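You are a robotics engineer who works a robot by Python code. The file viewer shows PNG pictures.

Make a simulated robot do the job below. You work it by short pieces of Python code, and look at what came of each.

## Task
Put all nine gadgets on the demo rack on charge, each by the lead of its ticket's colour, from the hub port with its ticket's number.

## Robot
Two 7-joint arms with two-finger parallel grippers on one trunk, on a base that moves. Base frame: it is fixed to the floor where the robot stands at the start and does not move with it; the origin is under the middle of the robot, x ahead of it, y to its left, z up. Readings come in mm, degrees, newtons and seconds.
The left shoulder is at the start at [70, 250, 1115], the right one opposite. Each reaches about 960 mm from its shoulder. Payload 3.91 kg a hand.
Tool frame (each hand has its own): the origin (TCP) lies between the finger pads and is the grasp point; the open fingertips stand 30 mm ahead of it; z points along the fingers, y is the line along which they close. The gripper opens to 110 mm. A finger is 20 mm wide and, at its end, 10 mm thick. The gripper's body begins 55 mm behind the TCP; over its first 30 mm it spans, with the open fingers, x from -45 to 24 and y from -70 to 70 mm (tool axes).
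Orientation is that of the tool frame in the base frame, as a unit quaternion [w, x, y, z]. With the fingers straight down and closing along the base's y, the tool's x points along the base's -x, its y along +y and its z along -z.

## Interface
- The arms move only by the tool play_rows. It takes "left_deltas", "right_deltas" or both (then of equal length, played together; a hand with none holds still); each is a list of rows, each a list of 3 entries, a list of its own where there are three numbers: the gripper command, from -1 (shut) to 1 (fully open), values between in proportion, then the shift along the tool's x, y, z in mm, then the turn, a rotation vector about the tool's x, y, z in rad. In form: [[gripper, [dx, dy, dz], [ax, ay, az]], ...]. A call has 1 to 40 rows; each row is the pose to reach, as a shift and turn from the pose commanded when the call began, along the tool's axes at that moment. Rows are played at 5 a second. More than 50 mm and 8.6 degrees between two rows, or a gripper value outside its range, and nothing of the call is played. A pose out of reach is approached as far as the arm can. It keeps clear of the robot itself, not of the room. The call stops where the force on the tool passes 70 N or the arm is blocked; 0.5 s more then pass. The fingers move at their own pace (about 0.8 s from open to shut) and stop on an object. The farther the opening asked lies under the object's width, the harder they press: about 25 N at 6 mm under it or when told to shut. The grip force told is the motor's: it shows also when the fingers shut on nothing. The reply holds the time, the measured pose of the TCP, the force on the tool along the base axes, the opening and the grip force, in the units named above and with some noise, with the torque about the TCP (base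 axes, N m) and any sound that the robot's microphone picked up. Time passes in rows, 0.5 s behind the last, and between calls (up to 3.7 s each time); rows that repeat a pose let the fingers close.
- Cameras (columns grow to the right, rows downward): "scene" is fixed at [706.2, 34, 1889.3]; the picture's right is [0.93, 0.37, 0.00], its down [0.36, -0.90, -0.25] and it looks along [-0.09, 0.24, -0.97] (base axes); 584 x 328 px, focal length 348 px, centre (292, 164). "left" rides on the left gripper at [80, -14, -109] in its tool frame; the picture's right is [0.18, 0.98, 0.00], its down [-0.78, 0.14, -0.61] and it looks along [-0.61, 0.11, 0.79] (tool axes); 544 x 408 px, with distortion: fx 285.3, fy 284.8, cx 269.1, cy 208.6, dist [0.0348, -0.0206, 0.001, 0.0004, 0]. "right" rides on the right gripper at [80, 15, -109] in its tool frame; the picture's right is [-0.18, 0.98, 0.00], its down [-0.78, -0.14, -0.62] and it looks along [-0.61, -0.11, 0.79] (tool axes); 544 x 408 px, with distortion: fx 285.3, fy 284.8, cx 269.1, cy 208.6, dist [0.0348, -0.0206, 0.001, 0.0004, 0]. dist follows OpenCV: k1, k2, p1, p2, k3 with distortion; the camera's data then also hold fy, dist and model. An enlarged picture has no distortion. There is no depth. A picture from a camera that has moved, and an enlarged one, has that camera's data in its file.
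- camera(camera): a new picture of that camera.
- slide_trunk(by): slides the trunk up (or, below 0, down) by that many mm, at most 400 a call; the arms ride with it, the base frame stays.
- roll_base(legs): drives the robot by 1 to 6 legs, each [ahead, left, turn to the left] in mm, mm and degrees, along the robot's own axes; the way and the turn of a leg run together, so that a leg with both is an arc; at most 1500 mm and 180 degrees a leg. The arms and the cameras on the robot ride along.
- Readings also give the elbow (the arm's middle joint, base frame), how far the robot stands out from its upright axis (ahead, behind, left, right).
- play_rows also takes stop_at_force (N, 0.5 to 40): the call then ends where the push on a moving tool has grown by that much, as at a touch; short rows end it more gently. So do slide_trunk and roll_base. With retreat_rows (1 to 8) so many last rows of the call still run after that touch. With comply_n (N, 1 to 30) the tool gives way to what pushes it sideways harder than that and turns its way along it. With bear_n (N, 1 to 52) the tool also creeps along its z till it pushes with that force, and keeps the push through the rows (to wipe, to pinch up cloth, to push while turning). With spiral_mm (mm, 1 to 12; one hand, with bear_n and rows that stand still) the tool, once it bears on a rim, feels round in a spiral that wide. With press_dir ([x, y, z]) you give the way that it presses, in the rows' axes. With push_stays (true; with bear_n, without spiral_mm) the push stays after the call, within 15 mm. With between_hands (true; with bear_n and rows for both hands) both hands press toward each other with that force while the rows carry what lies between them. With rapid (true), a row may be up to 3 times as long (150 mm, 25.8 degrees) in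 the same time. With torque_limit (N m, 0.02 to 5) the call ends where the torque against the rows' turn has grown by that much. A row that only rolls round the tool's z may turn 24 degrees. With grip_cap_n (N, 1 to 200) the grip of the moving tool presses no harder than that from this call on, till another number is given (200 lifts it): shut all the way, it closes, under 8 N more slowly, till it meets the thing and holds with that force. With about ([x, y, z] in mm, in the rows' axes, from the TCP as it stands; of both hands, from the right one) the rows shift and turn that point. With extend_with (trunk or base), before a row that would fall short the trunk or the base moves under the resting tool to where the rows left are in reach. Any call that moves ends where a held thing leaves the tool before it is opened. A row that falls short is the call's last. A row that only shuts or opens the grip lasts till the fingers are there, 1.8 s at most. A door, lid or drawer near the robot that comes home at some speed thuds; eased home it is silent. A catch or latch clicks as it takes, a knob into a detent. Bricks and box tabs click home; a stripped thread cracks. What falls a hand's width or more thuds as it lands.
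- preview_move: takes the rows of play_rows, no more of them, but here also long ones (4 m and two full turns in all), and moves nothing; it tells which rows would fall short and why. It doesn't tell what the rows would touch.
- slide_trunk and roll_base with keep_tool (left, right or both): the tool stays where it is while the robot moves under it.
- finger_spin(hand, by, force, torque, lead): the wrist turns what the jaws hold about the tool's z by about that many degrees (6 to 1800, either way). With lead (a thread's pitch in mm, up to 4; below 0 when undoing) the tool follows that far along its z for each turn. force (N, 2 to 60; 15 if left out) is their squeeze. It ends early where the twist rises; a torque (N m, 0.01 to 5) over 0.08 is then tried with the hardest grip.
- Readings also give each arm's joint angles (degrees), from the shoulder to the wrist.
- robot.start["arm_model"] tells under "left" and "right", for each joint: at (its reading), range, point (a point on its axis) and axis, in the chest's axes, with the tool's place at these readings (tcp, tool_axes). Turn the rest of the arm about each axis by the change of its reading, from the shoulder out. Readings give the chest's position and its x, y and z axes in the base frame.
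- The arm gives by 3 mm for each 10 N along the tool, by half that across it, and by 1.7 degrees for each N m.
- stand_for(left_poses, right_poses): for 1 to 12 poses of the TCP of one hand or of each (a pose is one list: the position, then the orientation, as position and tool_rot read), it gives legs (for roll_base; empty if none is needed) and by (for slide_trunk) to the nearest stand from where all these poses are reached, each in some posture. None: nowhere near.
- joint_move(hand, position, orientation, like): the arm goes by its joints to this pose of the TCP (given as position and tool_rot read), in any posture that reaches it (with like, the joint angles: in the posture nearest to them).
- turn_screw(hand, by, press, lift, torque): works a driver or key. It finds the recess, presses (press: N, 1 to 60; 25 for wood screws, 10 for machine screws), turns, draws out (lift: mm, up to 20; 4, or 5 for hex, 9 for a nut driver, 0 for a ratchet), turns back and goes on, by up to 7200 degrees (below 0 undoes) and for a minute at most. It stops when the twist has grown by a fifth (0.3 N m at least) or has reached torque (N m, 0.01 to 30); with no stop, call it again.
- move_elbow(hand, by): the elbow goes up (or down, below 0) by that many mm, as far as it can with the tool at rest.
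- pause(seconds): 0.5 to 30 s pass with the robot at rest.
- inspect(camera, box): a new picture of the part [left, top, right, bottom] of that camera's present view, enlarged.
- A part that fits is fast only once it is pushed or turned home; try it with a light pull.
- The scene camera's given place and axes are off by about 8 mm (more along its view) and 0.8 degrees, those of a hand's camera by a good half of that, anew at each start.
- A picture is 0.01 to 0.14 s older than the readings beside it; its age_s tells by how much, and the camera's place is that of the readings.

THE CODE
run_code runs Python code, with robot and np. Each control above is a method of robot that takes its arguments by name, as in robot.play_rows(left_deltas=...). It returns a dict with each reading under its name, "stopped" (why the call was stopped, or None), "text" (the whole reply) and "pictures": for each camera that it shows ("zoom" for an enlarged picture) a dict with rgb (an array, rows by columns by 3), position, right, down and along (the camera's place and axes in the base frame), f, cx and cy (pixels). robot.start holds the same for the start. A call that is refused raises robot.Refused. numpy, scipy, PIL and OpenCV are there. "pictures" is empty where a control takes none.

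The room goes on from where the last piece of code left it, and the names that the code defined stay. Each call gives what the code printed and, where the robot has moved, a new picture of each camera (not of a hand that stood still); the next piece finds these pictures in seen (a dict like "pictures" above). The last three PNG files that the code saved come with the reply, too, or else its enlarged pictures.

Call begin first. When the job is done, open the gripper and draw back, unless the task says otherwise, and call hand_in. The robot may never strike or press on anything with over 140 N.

Request:
begin()

```text
The code runs in /workdir/runs/start0.
time: 0.0
left_position: [462.5, 432.3, 1187.0]
left_tool_rot: [0.0, -0.001, 1.0, 0.0]
left_force: [-0.2, 0.3, -1.0]
left_torque: [-0.01, 0.0, 0.02]
left_opening: 109.9
left_grip_force: 0.0
left_joint angles: [-8.0, 124.1, 24.7, 104.6, 126.3, -93.9, 25.9]
left_elbow: [122.3, 575.9, 1342.9]
right_position: [423.5, -19.8, 1239.2]
right_tool_rot: [-0.001, -0.001, 1.0, -0.001]
right_force: [0.5, 0.7, -0.1]
right_torque: [-0.01, 0.0, -0.01]
right_opening: 110.1
right_grip_force: 0.0
right_joint angles: [111.7, 17.4, -64.7, 100.4, -61.3, 115.1, -85.8]
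right_elbow: [423.8, -352.0, 1264.2]
trunk travel left (down, up): [-550.0, 390.0]
robot x, y, heading: [-3.3, 0.9, 0.1]
stands out: [515.0, 290.0, 664.0, 425.0]
chest position: [3.7, 2.1, 1114.6]
chest axes: [[1.0, 0.0, -0.0032], [0.0, 1.0, -0.0014], [0.0032, 0.0014, 1.0]]
at 0 s; pictures: scene, right, left
```

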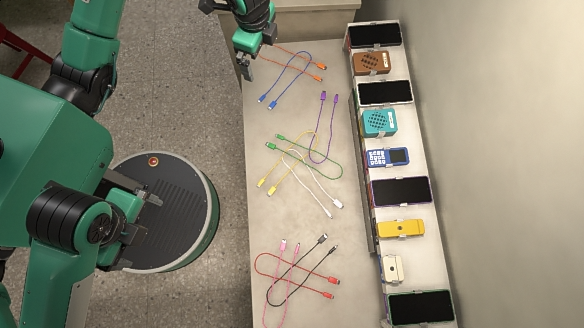

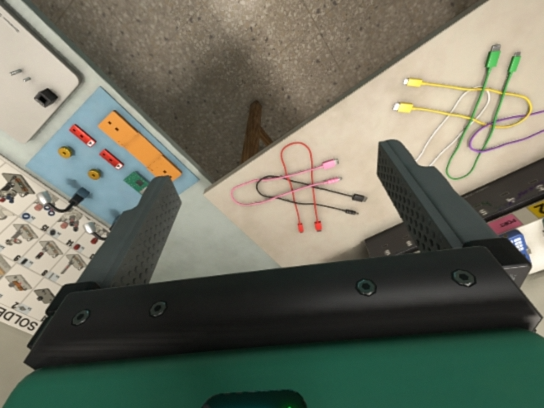

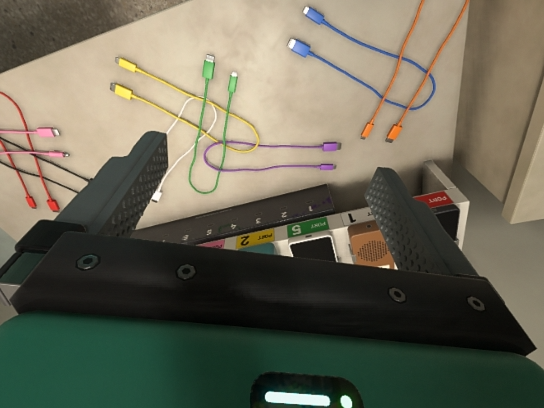

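```python
import numpy as np, json
from PIL import Image
s=robot.start
print({k:(v if k not in('pictures','text') else '') for k,v in s.items()})
for c,p in s['pictures'].items():
    print(c,{k:v for k,v in p.items() if k!='rgb'})
r=robot.inspect(camera='scene',box=[330,10,470,170])
r=robot.inspect(camera='scene',box=[340,160,480,328])
r=robot.inspect(camera='left',box=[120,160,480,290])
```

```text
{'stopped': None, 'text': '', 'time': 0.0, 'left_position': [462.5, 432.3, 1187.0], 'left_tool_rot': [0.0, -0.001, 1.0, 0.0], 'left_force': [-0.2, 0.3, -1.0], 'left_torque': [-0.01, 0.0, 0.02], 'left_opening': 109.9, 'left_grip_force': 0.0, 'left_joint angles': [-8.0, 124.1, 24.7, 104.6, 126.3, -93.9, 25.9], 'left_elbow': [122.3, 575.9, 1342.9], 'right_position': [423.5, -19.8, 1239.2], 'right_tool_rot': [-0.001, -0.001, 1.0, -0.001], 'right_force': [0.5, 0.7, -0.1], 'right_torque': [-0.01, 0.0, -0.01], 'right_opening': 110.1, 'right_grip_force': 0.0, 'right_joint angles': [111.7, 17.4, -64.7, 100.4, -61.3, 115.1, -85.8], 'right_elbow': [423.8, -352.0, 1264.2], 'trunk travel left (down, up)': [-550.0, 390.0], 'robot x, y, heading': [-3.3, 0.9, 0.1], 'stands out': [515.0, 290.0, 664.0, 425.0], 'chest position': [3.7, 2.1, 1114.6], 'chest axes': [[1.0, 0.0, -0.0032], [0.0, 1.0, -0.0014], [0.0032, 0.0014, 1.0]], 'pictures': '', 'arm_model': {'left': {'at': [-8.0, 124.08, 24.72, 104.56, 126.27, -93.91, 25.91], 'range': [[-66.0, 170.0], [-23.0, 147.0], [-147.0, 147.0], [2.0, 144.0], [-164.0, 164.0], [-115.0, 115.0], [-172.0, 172.0]], 'point': [[66.5, 172.9, 0.8], [66.5, 248.5, 0.9], [75.6, 347.8, 67.6], [115.9, 574.8, 227.8], [228.4, 538.1, 248.2], [454.2, 428.6, 266.4], [454.5, 428.7, 211.4]], 'axis': [[0.0, -1.0, -0.0014], [0.9907, 0.0002, -0.136], [-0.0762, -0.8275, -0.5563],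 [0.312, 0.5101, -0.8015], [-0.8974, 0.4352, -0.0724], [-0.4361, -0.8999, -0.0044], [-0.0057, -0.0021, 1.0]], 'slides': [False, False, False, False, False, False, False], 'tcp': [455.3, 429.0, 76.4], 'tool_axes': [[-1.0, -0.001, -0.0057], [-0.001, 1.0, 0.0021], [0.0057, 0.0021, -1.0]]}, 'right': {'at': [111.67, 17.44, -64.74, 100.42, -61.33, 115.12, -85.78], 'range': [[-66.0, 170.0], [-23.0, 147.0], [-147.0, 147.0], [2.0, 144.0], [-164.0, 164.0], [-115.0, 115.0], [-172.0, 172.0]], 'point': [[66.5, -175.9, 0.3], [66.5, -251.5, 0.2], [172.7, -287.5, 42.8], [422.5, -354.4, 152.1], [432.1, -250.3, 211.2], [414.8, -23.3, 318.3], [415.1, -23.2, 263.3]], 'axis': [[0.0, -1.0, -0.0014], [0.3723, 0.0013, -0.9281], [0.8855, -0.3002, 0.3547], [-0.4554, -0.4081, 0.7913], [-0.0689, 0.9022, 0.4257], [-0.9973, -0.0736, -0.0055], [0.0054, 0.0017, -1.0]], 'slides': [False, False, False, False, False, False, False], 'tcp': [415.8, -23.0, 128.3], 'tool_axes': [[-1.0, 0.0, -0.0054], [0.0, 1.0, 0.0017], [0.0054, 0.0017, -1.0]]}}}
scene {'position': array([ 706.2,   34. , 1889.3]), 'right': array([0.9295, 0.3688, 0.    ]), 'down': array([ 0.3566, -0.8989, -0.2547]), 'along': array([-0.0939,  0.2368, -0.967 ]), 'f': 348.0, 'cx': 292.0, 'cy': 164.0, 'age_s': 0.028}
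right {'position': array([ 342.9,   -5.7, 1349.5]), 'right': array([ 0.1784,  0.984 , -0.0016]), 'down': array([ 0.7759, -0.1398,  0.615 ]), 'along': array([ 0.605 , -0.1109, -0.7884]), 'f': 285.3, 'cx': 269.1, 'cy': 208.6, 'fy': 284.8, 'dist': array([ 0.0348, -0.0206,  0.001 ,  0.0004,  0.    ]), 'model': 'radial', 'age_s': 0.035}
left {'position': array([ 382.1,  418. , 1295.7]), 'right': array([-1.774e-01,  9.841e-01, -3.000e-04]), 'down': array([0.7759, 0.1401, 0.6151]), 'along': array([ 0.6054,  0.1089, -0.7885]), 'f': 285.3, 'cx': 269.1, 'cy': 208.6, 'fy': 284.8, 'dist': array([ 0.0348, -0.0206,  0.001 ,  0.0004,  0.    ]), 'model': 'radial', 'age_s': 0.027}
at 0 s; pictures: 002_zoom.png, 003_zoom.png, 004_zoom.png
```

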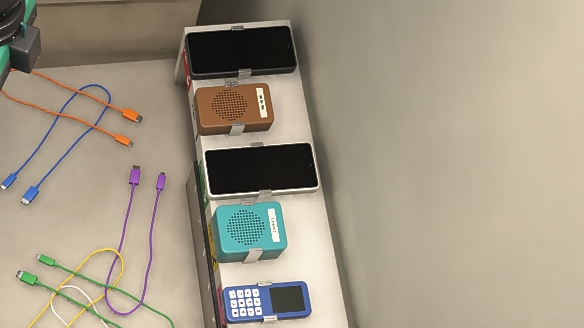

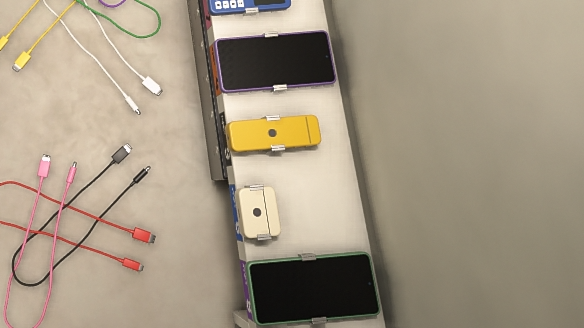

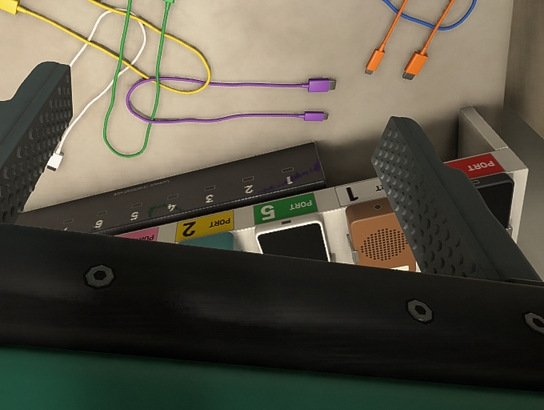

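```python
import cv2
from scipy.spatial.transform import Rotation as Rot
np.set_printoptions(precision=2,suppress=True,linewidth=160)
def ray(p,uv):
    u,v=uv
    if 'dist' in p and p.get('dist') is not None:
        K=np.array([[p['f'],0,p['cx']],[0,p.get('fy',p['f']),p['cy']],[0,0,1]])
        x,y=cv2.undistortPoints(np.array([[[u,v]]],float),K,np.array(p['dist']))[0,0]
    else:
        x=(u-p['cx'])/p['f']; y=(v-p['cy'])/p.get('fy',p['f'])
    d=np.array(p['right'])*x+np.array(p['down'])*y+np.array(p['along'])
    return np.array(p['position'],float),d/np.linalg.norm(d)
def proj(p,X):
    X=np.array(X,float); d=X-np.array(p['position'])
    c=np.stack([d@np.array(p['right']),d@np.array(p['down']),d@np.array(p['along'])],-1)
    x=c[...,0]/c[...,2]; y=c[...,1]/c[...,2]
    if 'dist' in p and p.get('dist') is not None:
        k1,k2,p1,p2,k3=p['dist']; r2=x*x+y*y; f=1+k1*r2+k2*r2*r2+k3*r2**3
        x,y=x*f+2*p1*x*y+p2*(r2+2*x*x), y*f+p1*(r2+2*y*y)+2*p2*x*y
    return np.stack([p['f']*x+p['cx'],p.get('fy',p['f'])*y+p['cy']],-1)
def tri(*obs):
    A=np.zeros((3,3));b=np.zeros(3);rs=[]
    for p,uv in obs:
        o,d=ray(p,uv);M=np.eye(3)-np.outer(d,d);A+=M;b+=M@o;rs.append((o,d))
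    X=np.linalg.solve(A,b)
    return X,[round(float(np.linalg.norm(np.cross(X-o,d))),2) for o,d in rs]
def onz(p,uv,z):
    o,d=ray(p,uv); return o+d*(z-o[2])/d[2]
def onplane(p,uv,P,n):
    o,d=ray(p,uv); return o+d*((np.array(P)-o)@n)/(d@n)
P0=s['pictures']
print(tri((P0['scene'],(322,66)),(P0['left'],(394,133))))
print(tri((P0['scene'],(323,96)),(P0['left'],(331,146))))
print(tri((P0['scene'],(262,99)),(P0['left'],(313,15))))
print(tri((P0['scene'],(283,245)),(P0['left'],(48,132)),(P0['right'],(330,164))))
print(tri((P0['scene'],(333,281)),(P0['left'],(52,204)),(P0['right'],(319,226))))
print(tri((P0['scene'],(270,145)),(P0['left'],(208,68)),(P0['right'],(493,57))))
```

```text
(array([562.65, 694.31, 762.7 ]), [3.28, 3.28])
(array([608.06, 581.85, 766.98]), [2.8, 2.8])
(array([408.34, 493.01, 754.68]), [1.46, 1.46])
(array([666.4 ,  60.86, 797.38]), [8.11, 3.98, 8.63])
(array([843.73,  21.08, 795.58]), [10.41, 5.53, 11.98])
(array([505.49, 340.51, 804.12]), [8.47, 4.95, 7.05])
at 0 s; pictures: none, as the robot has not moved
```

```python
S=P0['scene']
for uv in [(241,92),(251,327),(225,40),(345,38),(352,85),(372,255),(381,322)]:
    print(uv,onz(S,uv,760))
for uv in [(348,25),(398,21),(385,295),(455,292),(458,326)]:
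    print(uv,onz(S,uv,860))
for uv in [(205,191),(485,2),(250,290)]:
    print(uv,onz(P0['right'],uv,760))
for uv in [(0,72),(185,2),(468,2),(455,160)]:
    print(uv,onz(P0['left'],uv,760))
Image.fromarray(S['rgb']).resize((1168,656),Image.LANCZOS).save('a.png')
```

```text
(241, 92) [330.84 489.44 760.  ]
(251, 327) [ 668.38 -202.7   760.  ]
(225, 40) [190.79 660.47 760.  ]
(345, 38) [601.05 832.37 760.  ]
(352, 85) [688.07 660.58 760.  ]
(372, 255) [938.95 128.54 760.  ]
(381, 322) [1025.1   -46.32  760.  ]
(348, 25) [602.99 813.4  860.  ]
(398, 21) [757.15 891.63 860.  ]
(385, 295) [985.82  31.08 860.  ]
(455, 292) [1164.85  110.58  860.  ]
(458, 326) [1194.97   28.57  860.  ]
(205, 191) [ 711.9  -236.24  760.  ]
(485, 2) [429.91 341.17 760.  ]
(250, 290) [1125.54 -213.75  760.  ]
(0, 72) [581.5  -16.11 760.  ]
(185, 2) [425.82 296.65 760.  ]
(468, 2) [350.41 716.47 760.  ]
(455, 160) [598.08 849.42 760.  ]
at 0 s; pictures: a.png
```

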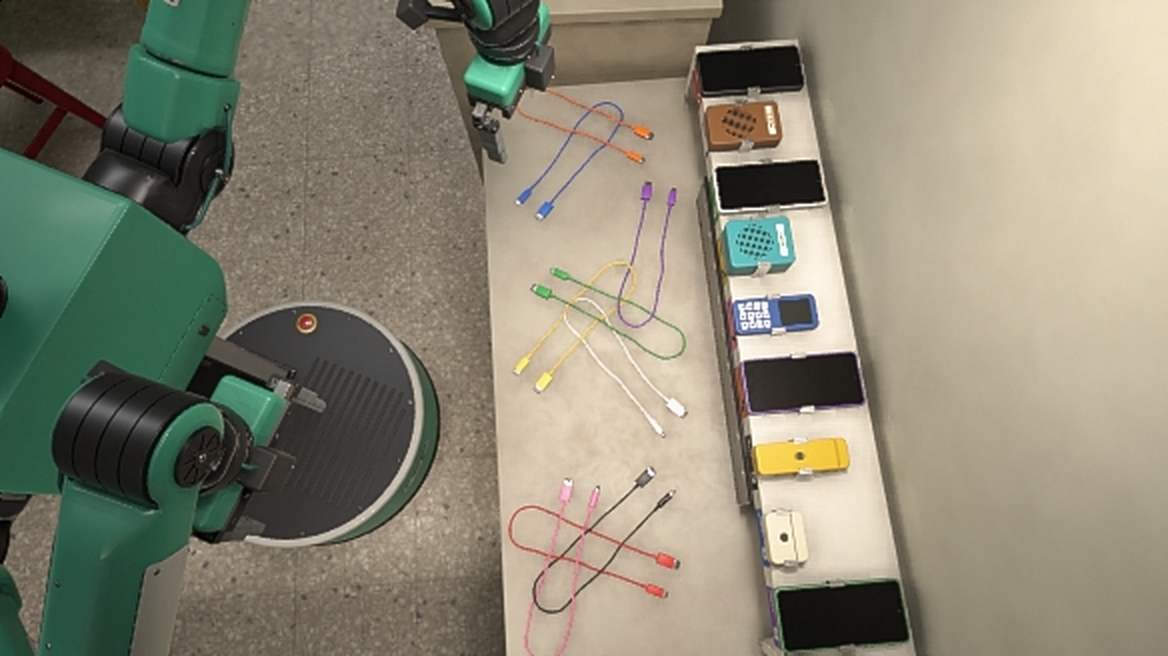

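```python
r=robot.roll_base(legs=[[0,0,26]])
print(r['text'])
```

```text
time: 1.8
left_position: [221.0, 593.2, 1187.9]
left_tool_rot: [-0.001, -0.23, 0.973, -0.001]
left_force: [-0.2, 0.1, -0.3]
left_torque: [-0.01, 0.0, 0.0]
left_opening: 109.9
left_grip_force: 0.1
left_joint angles: [-8.1, 124.2, 24.8, 104.5, 126.4, -93.9, 25.9]
left_elbow: [-150.6, 566.4, 1343.7]
right_position: [387.7, 170.8, 1239.4]
right_tool_rot: [0.0, -0.23, 0.973, -0.001]
right_force: [0.0, 0.2, -0.4]
right_torque: [-0.02, 0.01, -0.02]
right_opening: 110.1
right_grip_force: 0.0
right_joint angles: [111.7, 17.5, -64.7, 100.4, -61.2, 115.2, -85.8]
right_elbow: [538.6, -123.3, 1265.2]
trunk travel left (down, up): [-550.0, 390.0]
robot x, y, heading: [1.4, 2.0, 26.9]
stands out: [516.0, 290.0, 663.0, 426.0]
chest position: [2.3, 2.4, 1115.9]
chest axes: [[0.8943, 0.4475, -0.0033], [-0.4475, 0.8943, -0.0008], [0.0026, 0.0022, 1.0]]
at 2 s; pictures: scene, right, left
```

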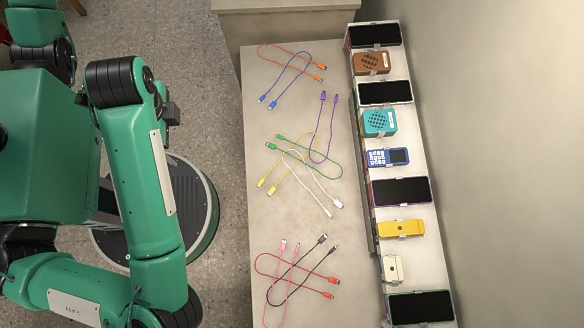

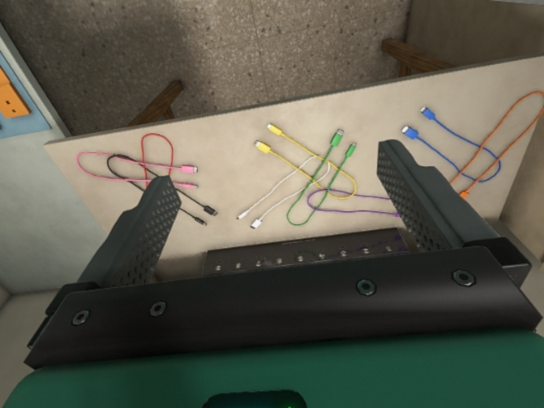

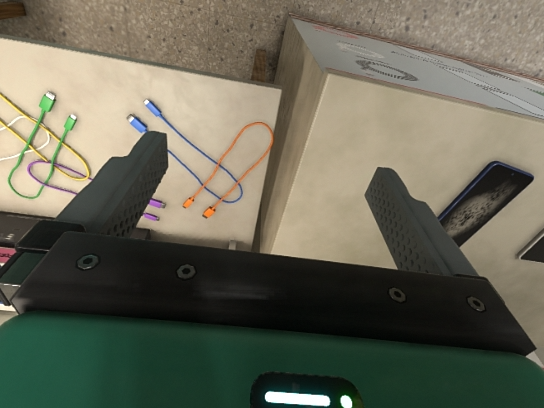

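```python
TH=np.radians(26.5)
RT=Rot.from_euler('z',TH).as_matrix()   # table->base
def toT(X): return np.array(X,float)@RT
def toB(X): return np.array(X,float)@RT.T
def q2R(q): return Rot.from_quat([q[1],q[2],q[3],q[0]]).as_matrix()
def R2q(R):
    q=Rot.from_matrix(R).as_quat(); return [float(q[3]),float(q[0]),float(q[1]),float(q[2])]
RD=np.diag([-1.,1,-1])
def ori(yaw=0,tilt=0,roll=0):
    return Rot.from_euler('z',yaw,degrees=True).as_matrix()@Rot.from_euler('x',roll,degrees=True).as_matrix()@Rot.from_euler('y',-tilt,degrees=True).as_matrix()@RD
ST={'r':r}
GR={'left':1.0,'right':1.0}
def upd(r):
    if 'left_position' in r: ST['r']=r
    return r
def pose(h,r=None):
    r=r or ST['r']
    return toT(r[h+'_position']), RT.T@q2R(r[h+'_tool_rot'])
def force(h,r=None):
    r=r or ST['r']; return toT(r[h+'_force'])
def g_of(mm): return float(np.clip(mm/55.-1,-1,1))
def mkrows(h,wps,step=40,astep=7.5,start=None):
    p0,R0=start or pose(h)
    rows=[];pp,Rp=p0,R0;g=GR[h]
    for w in wps:
        p=np.array(w[0],float) if w[0] is not None else pp
        R=w[1] if len(w)>1 and w[1] is not None else Rp
        if len(w)>2 and w[2] is not None: g=g_of(w[2])
        st=w[3] if len(w)>3 else step
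        rv=Rot.from_matrix(Rp.T@R).as_rotvec()
        n=int(max(1,np.ceil(np.linalg.norm(p-pp)/st),np.ceil(np.degrees(np.linalg.norm(rv))/astep)))
        for i in range(1,n+1):
            pi=pp+(p-pp)*i/n; Ri=Rp@Rot.from_rotvec(rv*i/n).as_matrix()
            rows.append((g,pi,Ri))
        pp,Rp=p,R
    return rows
def rel(rows,p0,R0):
    return [[float(g),[float(x) for x in R0.T@(p-p0)],[float(x) for x in Rot.from_matrix(R0.T@R).as_rotvec()]] for g,p,R in rows]
def brief(h):
    r=ST['r'];p,R=pose(h)
    f=-R[:,0]; 
    print(h,'t',r['time'],'p',p,'z',R[:,2],'y',R[:,1],'F',force(h),'open',r[h+'_opening'],'gf',r[h+'_grip_force'],'elb',toT(r[h+'_elbow']).round(),'stop',r['stopped'])
def go(h,*wps,step=40,astep=7.5,quiet=False,**kw):
    rows=mkrows(h,wps,step,astep)
    while rows:
        ch,rows=rows[:40],rows[40:]
        p0,R0=pose(h)
        r=upd(robot.play_rows(**{h+'_deltas':rel(ch,p0,R0)},**kw)); GR[h]=ch[-1][0]
        if r['stopped']: break
    if not quiet: brief(h)
    extra=[l for l in r['text'].split('\n') if not l.startswith(('time','left_','right_','trunk travel','robot x','stands out','chest'))]
    if extra and not quiet: print('   ',extra)
    return r
def prev(h,*wps):
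    rows=mkrows(h,wps,step=200,astep=25)
    p0,R0=pose(h)
    r=robot.preview_move(**{h+'_deltas':rel(rows,p0,R0)}); print(r['text']); return r
def picT(p):
    q=dict(p)
    for k in('position','right','down','along'): q[k]=toT(p[k])
    return q
brief('left');brief('right')
prev('right',([680,-100,960],ori(0,30)))
prev('left',([620,300,1050],ori(0,30)))
```

```text
left t 1.8 p [ 462.47  432.27 1187.9 ] z [-0. -0. -1.] y [-0.  1. -0.] F [-0.13  0.18 -0.3 ] open 109.9 gf 0.1 elb [ 118.  574. 1344.] stop None
right t 1.8 p [ 423.18  -20.14 1239.4 ] z [-0. -0. -1.] y [-0.  1. -0.] F [ 0.09  0.18 -0.4 ] open 110.1 gf 0.0 elb [ 427. -351. 1265.] stop None
every row is in reach
every row is in reach
at 2 s; pictures: scene
```

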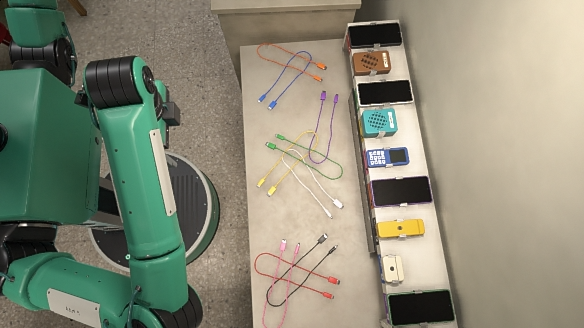

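```python
go('right',([680,-200,980],ori(0,30)))
go('left',([680,220,980],ori(0,30)))
```

```text
right t 5.2 p [ 679.5  -200.56  983.5 ] z [ 0.5  -0.   -0.87] y [ 0.  1. -0.] F [ 0.04 -0.13 -0.2 ] open 110.1 gf 0.0 elb [ 374. -506. 1152.] stop None
    ["right joints allow a turn about the tool's z of: [330.0, -60.0]"]
left t 7.8 p [681.13 217.09 979.5 ] z [ 0.5   0.   -0.87] y [-0.  1.  0.] F [0.67 0.   0.6 ] open 109.9 gf 0.1 elb [ 350.  460. 1302.] stop None
    ["left joints allow a turn about the tool's z of: [240.0, -100.0]"]
at 8 s; pictures: scene, right, left
```

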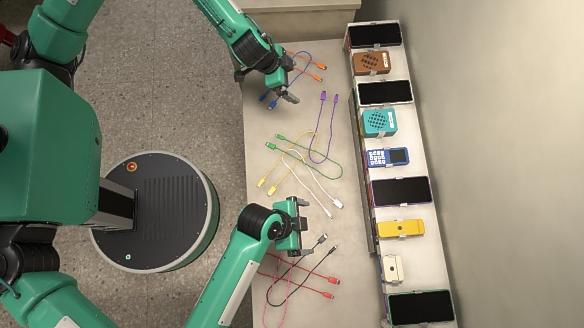

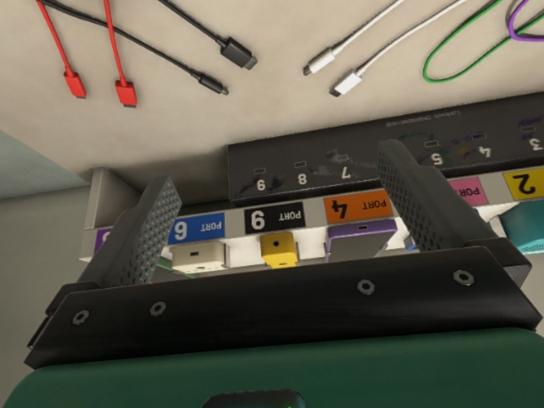

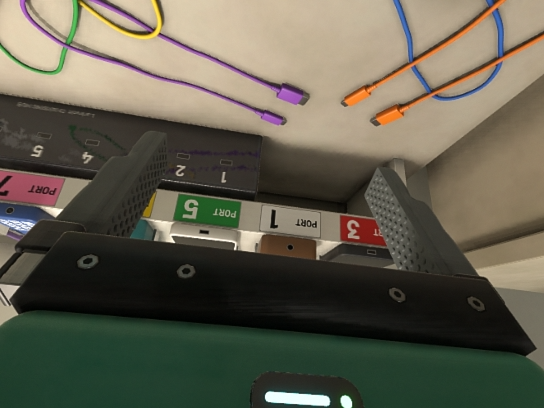

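```python
LOG=[]
def flip(p):
    q=dict(p); H,W=p['rgb'].shape[:2]
    q['rgb']=np.ascontiguousarray(p['rgb'][::-1,::-1]); q['right']=-np.array(p['right']); q['down']=-np.array(p['down'])
    q['cx']=W-1-p['cx']; q['cy']=H-1-p['cy']
    if p.get('dist') is not None:
        d=np.array(p['dist'],float); d[2]*=-1; d[3]*=-1; q['dist']=d
    return q
def snap(h,box=None):
    # box in upright coordinates
    if box is None:
        r=robot.camera(camera=h); p=r['pictures'][h]
    else:
        if h!='scene': box=[544-box[2],408-box[3],544-box[0],408-box[1]]
        r=robot.inspect(camera=h,box=[float(b) for b in box]); p=r['pictures']['zoom']
    q=picT(p)
    if h!='scene': q=flip(q)
    q['cam']=h; q['id']=len(LOG)
    q['raw']={k:np.array(q[k]) for k in('position','right','down','along')}
    if h!='scene': q['tcp']=pose(h)
    LOG.append(q); return q
def save(p,name,scale=1):
    im=p['rgb'] if isinstance(p,dict) else p
    if scale!=1: im=cv2.resize(im,None,fx=scale,fy=scale,interpolation=cv2.INTER_CUBIC)
    Image.fromarray(im).save(name)
go('right',([700,-250,930],ori(0,50)))
go('left',([700,250,930],ori(0,50)))
a=snap('right');b=snap('left')
save(a,'a.png',2);save(b,'b.png',2)
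r=robot.camera(camera='right'); print(r.keys())
z=snap('right',[150,130,400,320]); print({k:v for k,v in z.items() if k!='rgb'},z['rgb'].shape)
save(z,'c.png')
```

```text
right t 8.9 p [ 700.   -252.24  927.1 ] z [ 0.76 -0.   -0.64] y [ 0.  1. -0.] F [ 0.76 -0.27  0.3 ] open 110.1 gf 0.0 elb [ 339. -550. 1108.] stop None
    ["right joints allow a turn about the tool's z of: [320.0, -100.0]"]
left t 10.6 p [697.77 250.25 929.6 ] z [ 0.76 -0.   -0.65] y [-0.    1.   -0.01] F [-0.31 -0.85 -0.9 ] open 109.9 gf 0.1 elb [ 352.  501. 1244.] stop None
    ["left joints allow a turn about the tool's z of: [280.0, -80.0]"]
dict_keys(['stopped', 'text', 'taken', 'pictures'])
{'position': array([ 564.03, -237.41,  936.9 ]), 'right': array([-0.11, -0.98, -0.13]), 'down': array([-0.03,  0.14, -0.99]), 'along': array([ 0.99, -0.11, -0.04]), 'f': 616.2, 'cx': 270.8, 'cy': 149.2, 'age_s': 0.038, 'cam': 'right', 'id': 2, 'raw': {'position': array([ 564.03, -237.41,  936.9 ]), 'right': array([-0.11, -0.98, -0.13]), 'down': array([-0.03,  0.14, -0.99]), 'along': array([ 0.99, -0.11, -0.04])}, 'tcp': (array([ 699.59, -252.15,  927.  ]), array([[-0.64,  0.  ,  0.76],
       [ 0.  ,  1.  , -0.  ],
       [-0.76, -0.  , -0.64]]))} (410, 544, 3)
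at 11 s; pictures: scene, right, left, a.png, b.png, c.png
```

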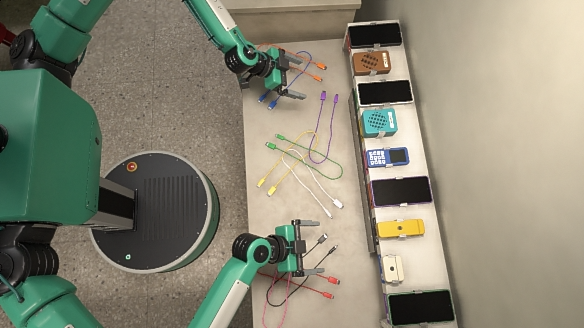

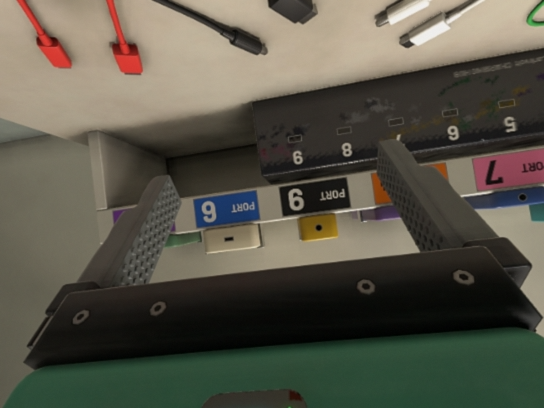

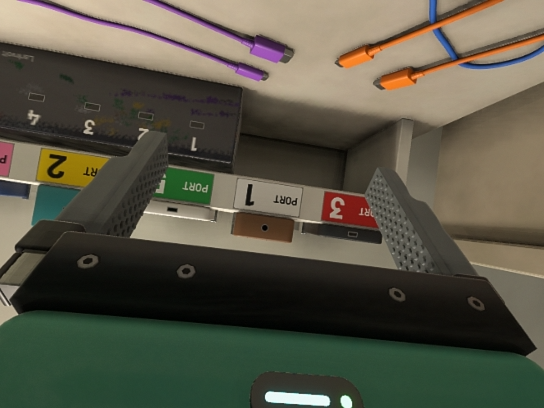

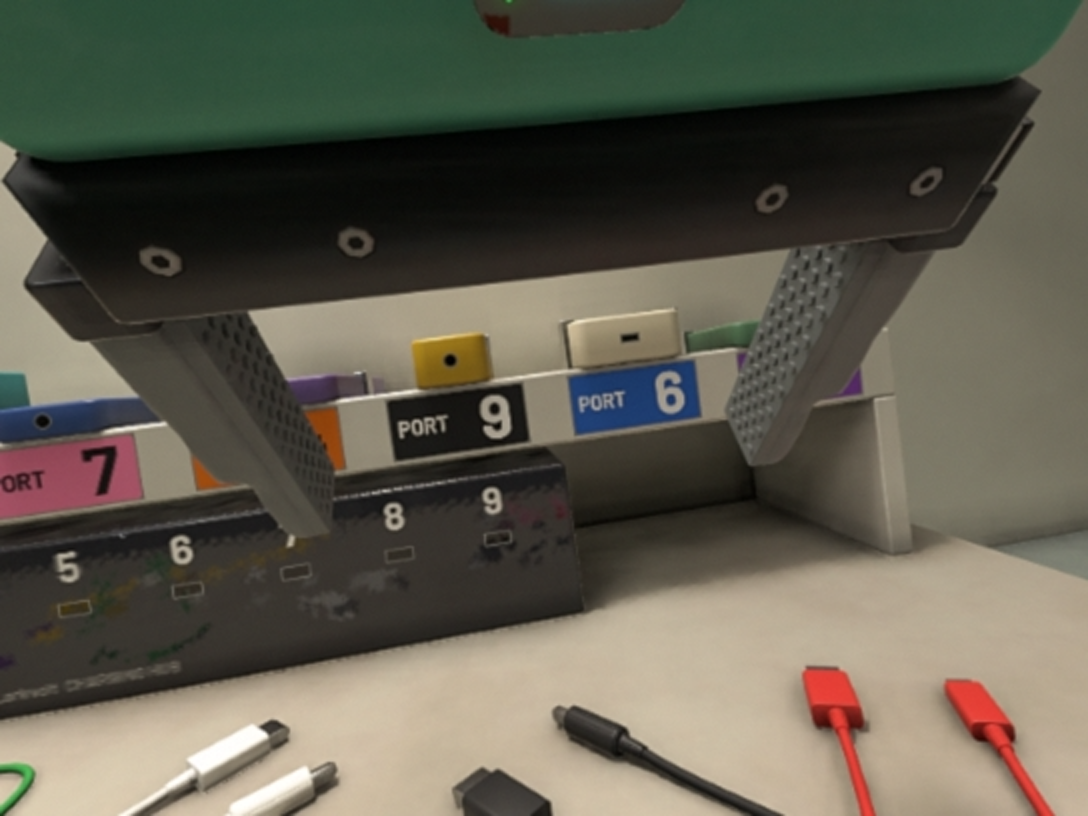

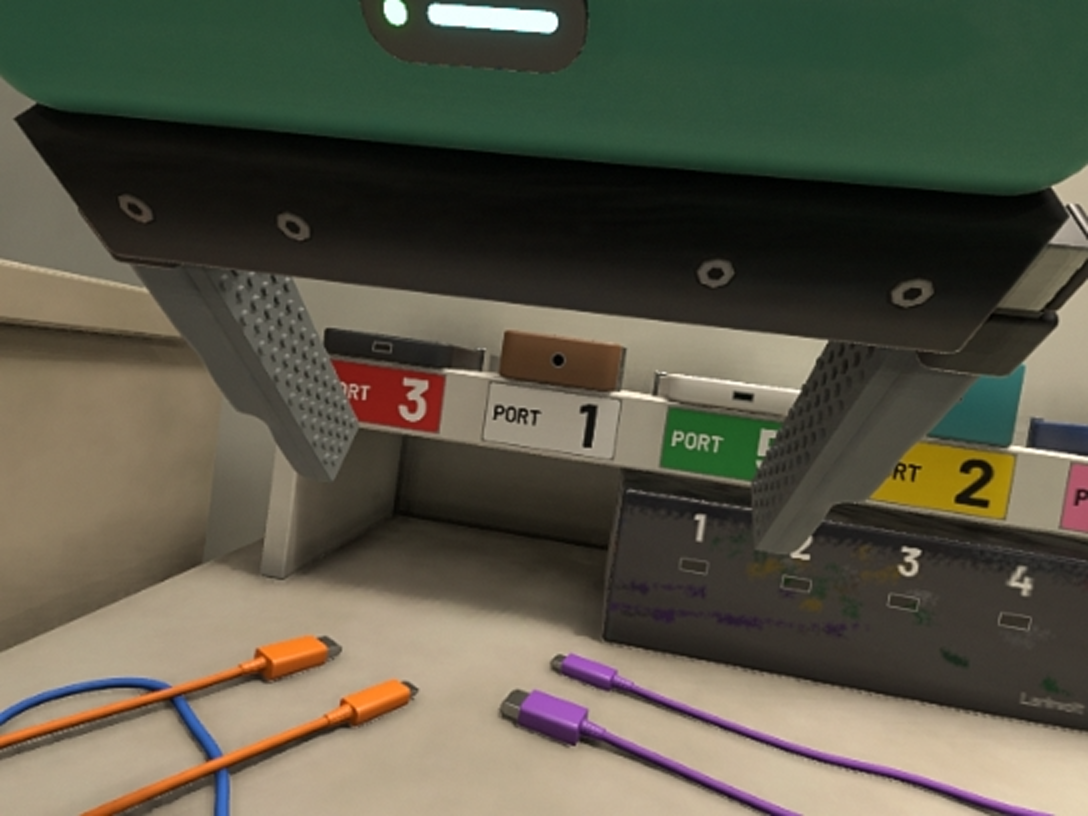

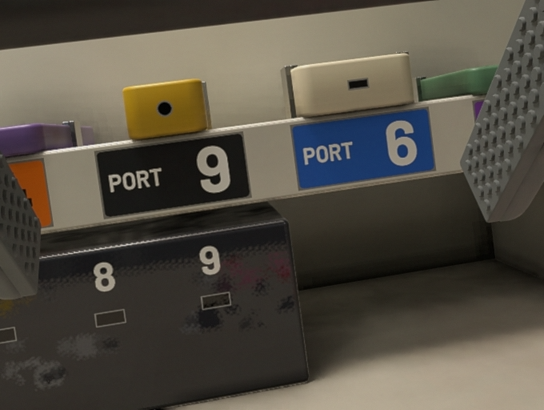

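```python
go('right',([800,-150,900],ori(0,40)))
go('left',([800,170,900],ori(0,40)))
a=snap('right');b=snap('left')
save(a,'a.png',2);save(b,'b.png',2)
z=snap('right',[220,230,320,305]);z2=snap('left',[220,230,320,305])
save(np.hstack([z['rgb'],z2['rgb']]),'c.png')
```

```text
right t 11.9 p [ 802.24 -146.67  903.2 ] z [ 0.64  0.01 -0.77] y [-0.  1.  0.] F [0.09 0.18 1.2 ] open 110.1 gf 0.0 elb [ 435. -421. 1099.] stop None
    ["right joints allow a turn about the tool's z of: [320.0, -60.0]"]
left t 12.9 p [739.71 218.95 919.1 ] z [ 0.71 -0.01 -0.7 ] y [ 0.  1. -0.] F [-0.22 -0.    0.4 ] open 109.9 gf 0.0 elb [ 387.  459. 1242.] stop None
    ['left hand out of reach, approached as far as the arm can: row 2 (row 2: joint 1, 2 at its end (1 is at the shoulder); short by 11.0 mm and 1.0 degrees)', "left joints allow a turn about the tool's z of: [260.0, -80.0]"]
at 13 s; pictures: scene, right, left, a.png, b.png, c.png
```

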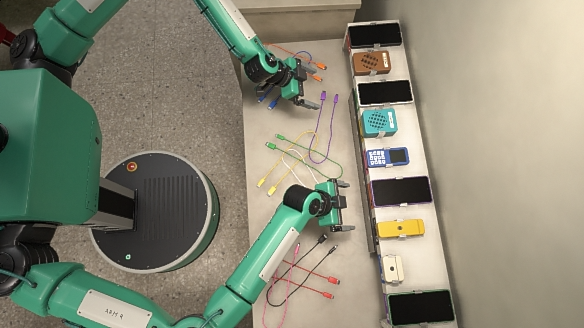

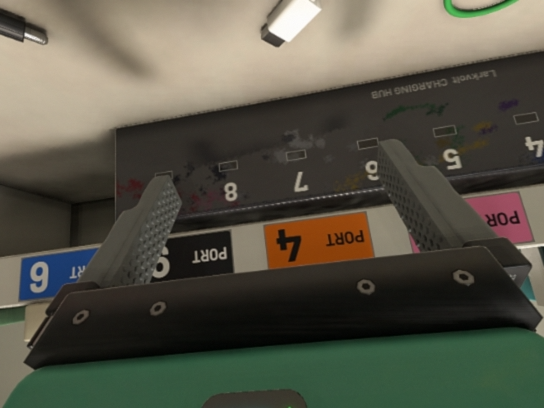

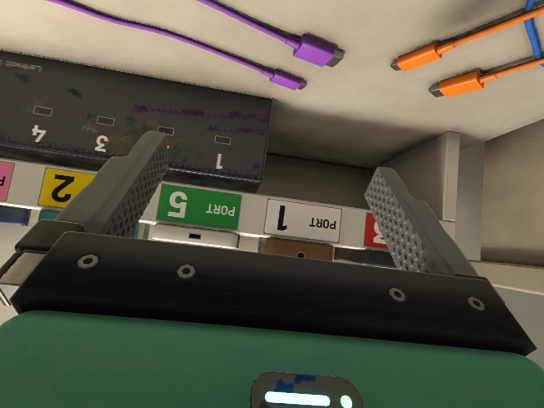

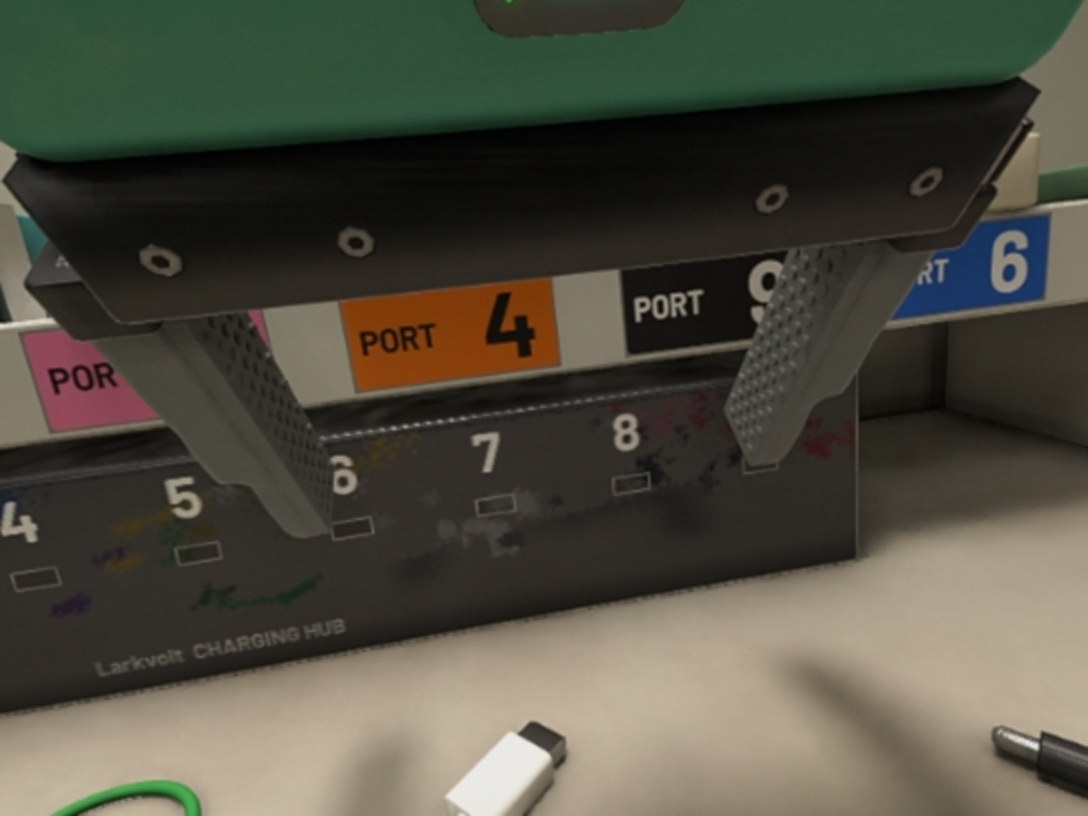

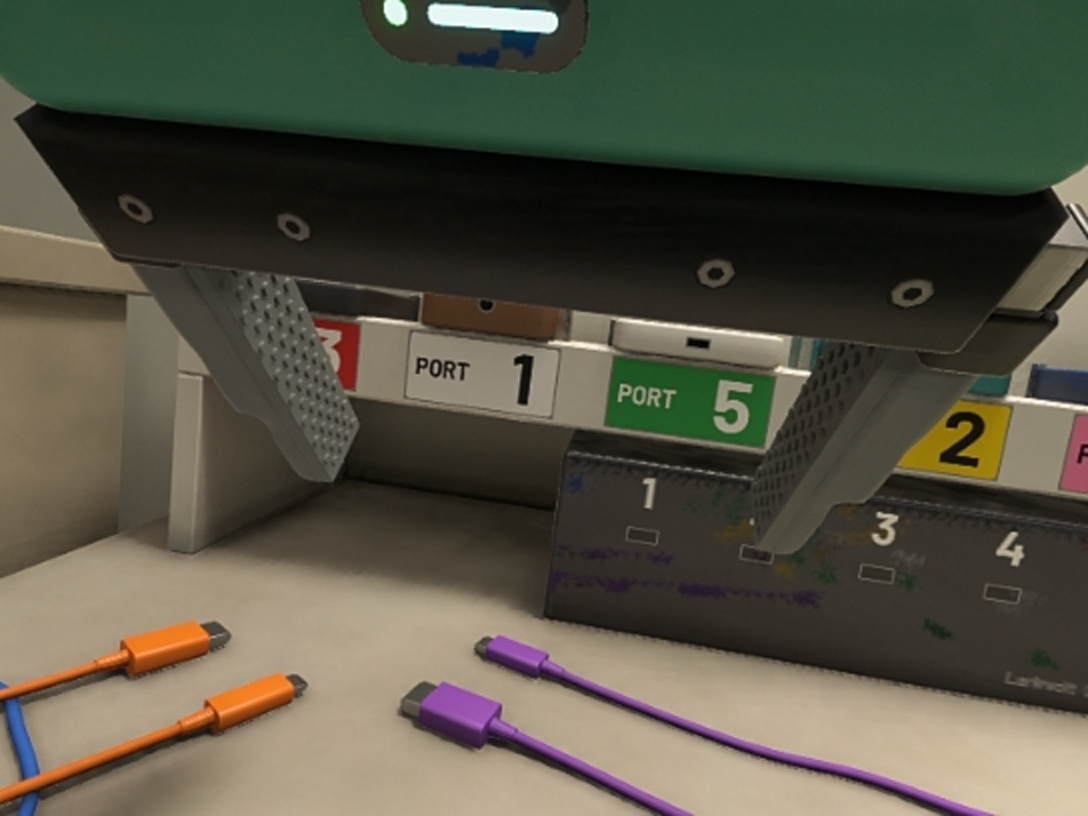

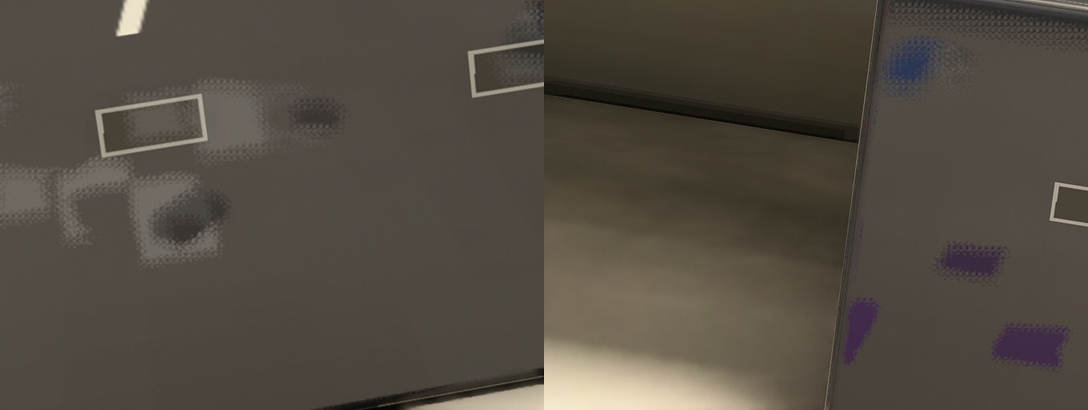

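```python
import time
r=ST['r'];print(r['left_joint angles'],r['right_joint angles'])
go('left',([620,250,1050],ori(0,30)))
go('right',([620,-250,1050],ori(0,30)))
r=ST['r'];print(r['left_joint angles'],r['right_joint angles'])
```

```text
[-66.0, 146.5, 45.8, 98.4, 51.0, -42.0, 90.4] [87.9, 28.4, -96.3, 79.6, -125.8, 59.8, -116.9]
left t 14.4 p [ 621.93  249.85 1046.9 ] z [ 0.51  0.   -0.86] y [-0.  1.  0.] F [0.49 0.09 0.2 ] open 109.9 gf 0.0 elb [ 285.  512. 1325.] stop None
    ["left joints allow a turn about the tool's z of: [230.0, -100.0]"]
right t 16.3 p [ 614.76 -253.77 1047.6 ] z [ 0.5   0.   -0.86] y [0. 1. 0.] F [0.49 0.09 0.6 ] open 110.1 gf 0.0 elb [ 314. -560. 1176.] stop None
    ["right joints allow a turn about the tool's z of: [310.0, -50.0]"]
[-43.7, 136.6, 45.6, 112.4, 88.5, -55.2, 64.8] [103.7, 54.0, -91.7, 113.7, -105.3, 80.1, -118.6]
at 16 s; pictures: scene, right, left
```

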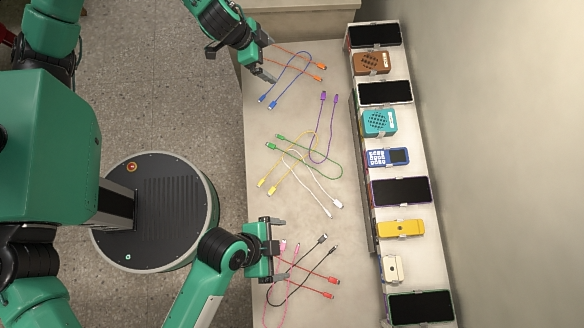

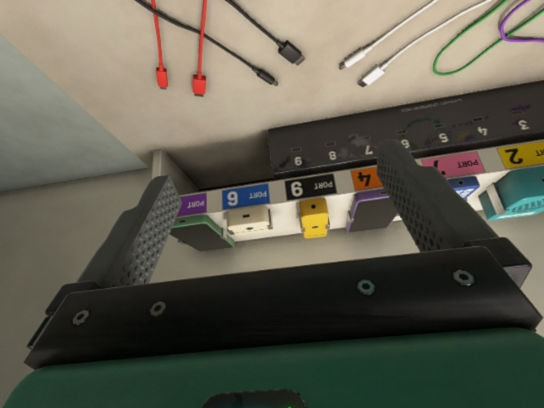

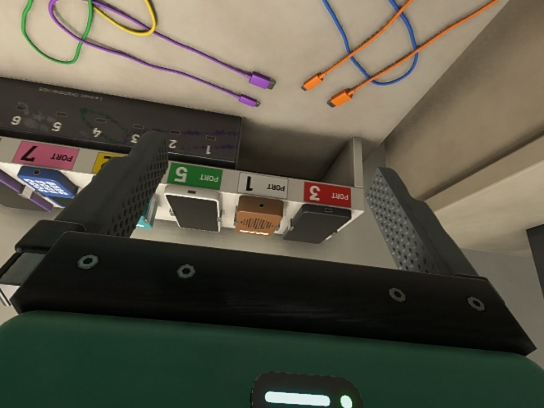

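```python
AM=s['arm_model']
def fk_chest(h,q):
    m=AM[h]; R=np.eye(3); t=np.zeros(3); pts=[]
    for i in range(7):
        a=np.array(m['axis'][i]);a=a/np.linalg.norm(a);p=np.array(m['point'][i])
        pts.append(R@p+t)
        Ri=Rot.from_rotvec(a*np.radians(q[i]-m['at'][i])).as_matrix()
        t=R@(p-Ri@p)+t; R=R@Ri
    return R@np.array(m['tcp'])+t, R@np.array(m['tool_axes']).T, np.array(pts)
def chest(r=None):
    r=r or ST['r']; return toT(r['chest position']), RT.T@np.array(r['chest axes']).T
def fk(h,q,ch=None):
    c,C=ch or chest(); p,R,pts=fk_chest(h,q); return c+C@p, C@R, pts@C.T+c
r=ST['r']
for h in('left','right'):
    print(fk(h,r[h+'_joint angles'])[:2],pose(h))
import itertools
qr=np.array(r['right_joint angles']); pr,Rr,_=fk_chest('right',qr)
M=np.diag([1,-1,1.])
for sg in itertools.product([1,-1],repeat=4):
    q=qr*np.array([1,1,sg[0],1,sg[1],sg[2],sg[3]])
    p,R,_=fk_chest('left',q)
    if np.linalg.norm(p-M@pr)<30: print(sg,p,R)
r=upd(robot.pause(seconds=1)); brief('left');brief('right')
r=upd(robot.pause(seconds=1)); brief('left');brief('right')
```

```text
(array([ 618.04,  247.53, 1050.68]), array([[-0.86, -0.  ,  0.5 ],
       [ 0.  ,  1.  ,  0.01],
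       [-0.5 ,  0.01, -0.86]])) (array([ 621.84,  249.89, 1047.3 ]), array([[-0.86, -0.  ,  0.5 ],
       [ 0.  ,  1.  ,  0.  ],
       [-0.5 ,  0.  , -0.86]]))
(array([ 611.77, -254.31, 1048.96]), array([[-0.86,  0.  ,  0.51],
       [ 0.  ,  1.  ,  0.  ],
       [-0.51,  0.  , -0.86]])) (array([ 614.76, -253.77, 1047.6 ]), array([[-0.86,  0.  ,  0.5 ],
       [ 0.  ,  1.  ,  0.  ],
       [-0.5 ,  0.  , -0.86]]))
(1, 1, 1, 1) [607.83 250.94 -63.88] [[-0.86 -0.    0.51]
 [-0.    1.    0.  ]
 [-0.51 -0.   -0.86]]
(1, 1, 1, -1) [607.8  250.89 -63.9 ] [[ 0.46  0.72  0.51]
 [ 0.84 -0.54  0.  ]
 [ 0.28  0.43 -0.86]]
left t 17.3 p [ 621.84  249.89 1047.2 ] z [ 0.5   0.   -0.86] y [-0.  1.  0.] F [-0.49  0.13 -0.6 ] open 109.9 gf 0.1 elb [ 290.  514. 1323.] stop None
right t 17.3 p [ 615.12 -253.5  1047.8 ] z [ 0.5   0.   -0.86] y [-0.  1.  0.] F [ 0.81 -0.18  0.6 ] open 110.1 gf 0.1 elb [ 314. -560. 1176.] stop None
left t 18.3 p [ 621.88  249.98 1047.2 ] z [ 0.5   0.   -0.86] y [-0.  1.  0.] F [-0.31 -0.63  0.1 ] open 109.9 gf 0.1 elb [ 290.  514. 1323.] stop None
right t 18.3 p [ 615.12 -253.5  1047.7 ] z [ 0.5   0.   -0.86] y [-0.  1.  0.] F [0.09 0.18 0.8 ] open 110.1 gf 0.1 elb [ 314. -560. 1176.] stop None
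at 18 s; pictures: scene
```

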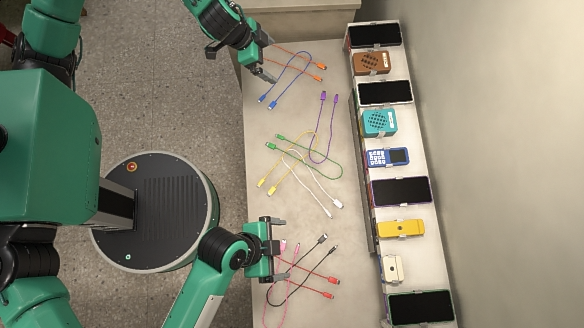

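```python
S=picT(P0['scene'])
for uv in [(241,46),(300,41),(345,38)]: print(onz(S,uv,760))
u0=onz(S,(300,41),760)[1]
for uv in [(218,11),(290,8),(360,5)]: print(onplane(S,uv,[0,u0,0],np.array([0,1.,0])))
R0=picT(P0['right'])
for uv in [(205,191),(103,87),(28,165),(198,178)]: print(onz(R0,uv,760),onz(R0,uv,900))
```

```text
[523.28 475.71 760.  ]
[741.82 478.22 760.  ]
[909.3  476.73 760.  ]
[478.   478.22 951.37]
[705.69 478.22 941.22]
[932.92 478.22 931.48]
[ 531.7  -529.07  760.  ] [ 477.7  -440.97  900.  ]
[ 236.73 -513.39  760.  ] [ 252.79 -429.02  900.  ]
[ 235.09 -804.82  760.  ] [ 251.53 -651.23  900.  ]
[ 494.31 -515.58  760.  ] [ 449.19 -430.68  900.  ]
at 18 s; pictures: none, as the robot has not moved
```

```python
def jm(h,p,R,like=None):
    kw={} if like is None else {'like':[float(x) for x in like]}
    r=upd(robot.joint_move(hand=h,position=[float(x) for x in toB(p)],orientation=R2q(RT@R),**kw)); brief(h); print(r[h+'_joint angles']); return r
go('left',([580,250,1150],ori(0,30)))
try:
    r=jm('left',[580,250,1150],ori(0,30),like=qr); print(r['text'][-300:])
except robot.Refused as e: print('refused',e)
```

```text
left t 19.9 p [ 579.84  249.71 1152.9 ] z [ 0.5  -0.   -0.87] y [-0.  1. -0.] F [ 0.22 -0.45  0.4 ] open 109.9 gf 0.1 elb [ 239.  524. 1353.] stop None
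    ["left joints allow a turn about the tool's z of: [230.0, -120.0]"]
left t 26.8 p [ 578.9   250.52 1149.2 ] z [ 0.5   0.   -0.87] y [-0.  1.  0.] F [-0.31 -0.63  0.1 ] open 109.9 gf 0.1 elb [ 311.  559. 1208.] stop None
[110.4, 53.4, -82.9, 113.5, -95.7, 91.6, -120.5]
6, 80.7, -118.7]
right_elbow: [534.6, -360.5, 1171.2]
trunk travel left (down, up): [-550.0, 390.0]
robot x, y, heading: [1.4, 2.0, 26.8]
stands out: [639.0, 290.0, 633.0, 633.0]
chest position: [2.9, 3.1, 1116.0]
chest axes: [[0.8947, 0.4467, -0.0037], [-0.4467, 0.8947, 0.0], [0.0033, 0.0016, 1.0]]
at 27 s; pictures: scene, left
```

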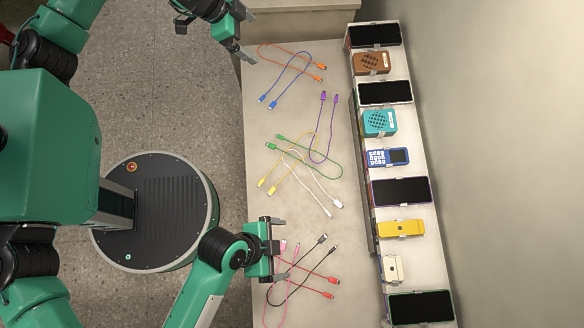

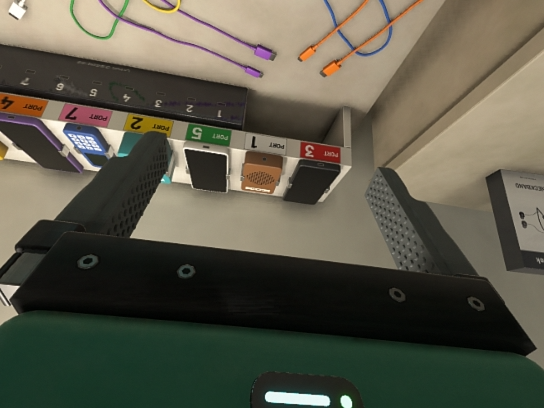

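```python
h2=lambda x,y:((x+.5)/2-.5,(y+.5)/2-.5)
print(tri((LOG[0],h2(399,554)),(LOG[3],h2(631,485))))
print(tri((LOG[0],h2(74,608)),(LOG[3],h2(198,553))))
print(tri((LOG[1],h2(693,566)),(LOG[4],h2(642,537))))
print(tri((LOG[0],h2(671,392)),(LOG[3],h2(1008,260))))
print(tri((LOG[1],h2(1015,621)),(LOG[4],h2(1002,593)),(LOG[3],h2(36,578))))
r=upd(robot.roll_base(legs=[[100,0,0]])); print(r['text'])
```

```text
(array([ 868.32, -182.16,  853.38]), [0.43, 0.43])
(array([868.95, -26.62, 853.83]), [0.98, 0.98])
(array([877.4 , 181.07, 843.53]), [0.25, 0.25])
(array([ 875.89, -341.08,  917.51]), [0.86, 0.86])
(array([870.11,  25.78, 850.12]), [2.51, 1.81, 4.2])
time: 28.7
left_position: [496.1, 529.4, 1150.7]
left_tool_rot: [0.251, -0.221, 0.94, 0.059]
left_force: [-0.5, -0.2, 0.5]
left_torque: [-0.01, -0.03, -0.02]
left_opening: 109.9
left_grip_force: 0.1
left_joint angles: [110.4, 53.4, -82.9, 113.5, -95.6, 91.6, -120.4]
left_elbow: [115.6, 684.6, 1206.8]
right_position: [754.9, 96.9, 1047.0]
right_tool_rot: [0.253, -0.222, 0.94, 0.062]
right_force: [-0.6, -0.4, 0.9]
right_torque: [-0.01, -0.04, -0.02]
right_opening: 110.1
right_grip_force: 0.1
right_joint angles: [102.9, 53.9, -90.7, 113.7, -105.6, 80.7, -118.7]
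right_elbow: [626.1, -315.3, 1173.3]
trunk travel left (down, up): [-551.0, 389.0]
robot x, y, heading: [92.7, 46.4, 27.0]
stands out: [638.0, 290.0, 633.0, 633.0]
chest position: [95.7, 47.9, 1116.0]
chest axes: [[0.8934, 0.4493, -0.0032], [-0.4493, 0.8934, 0.0], [0.0029, 0.0014, 1.0]]
at 29 s; pictures: scene, right, left
```

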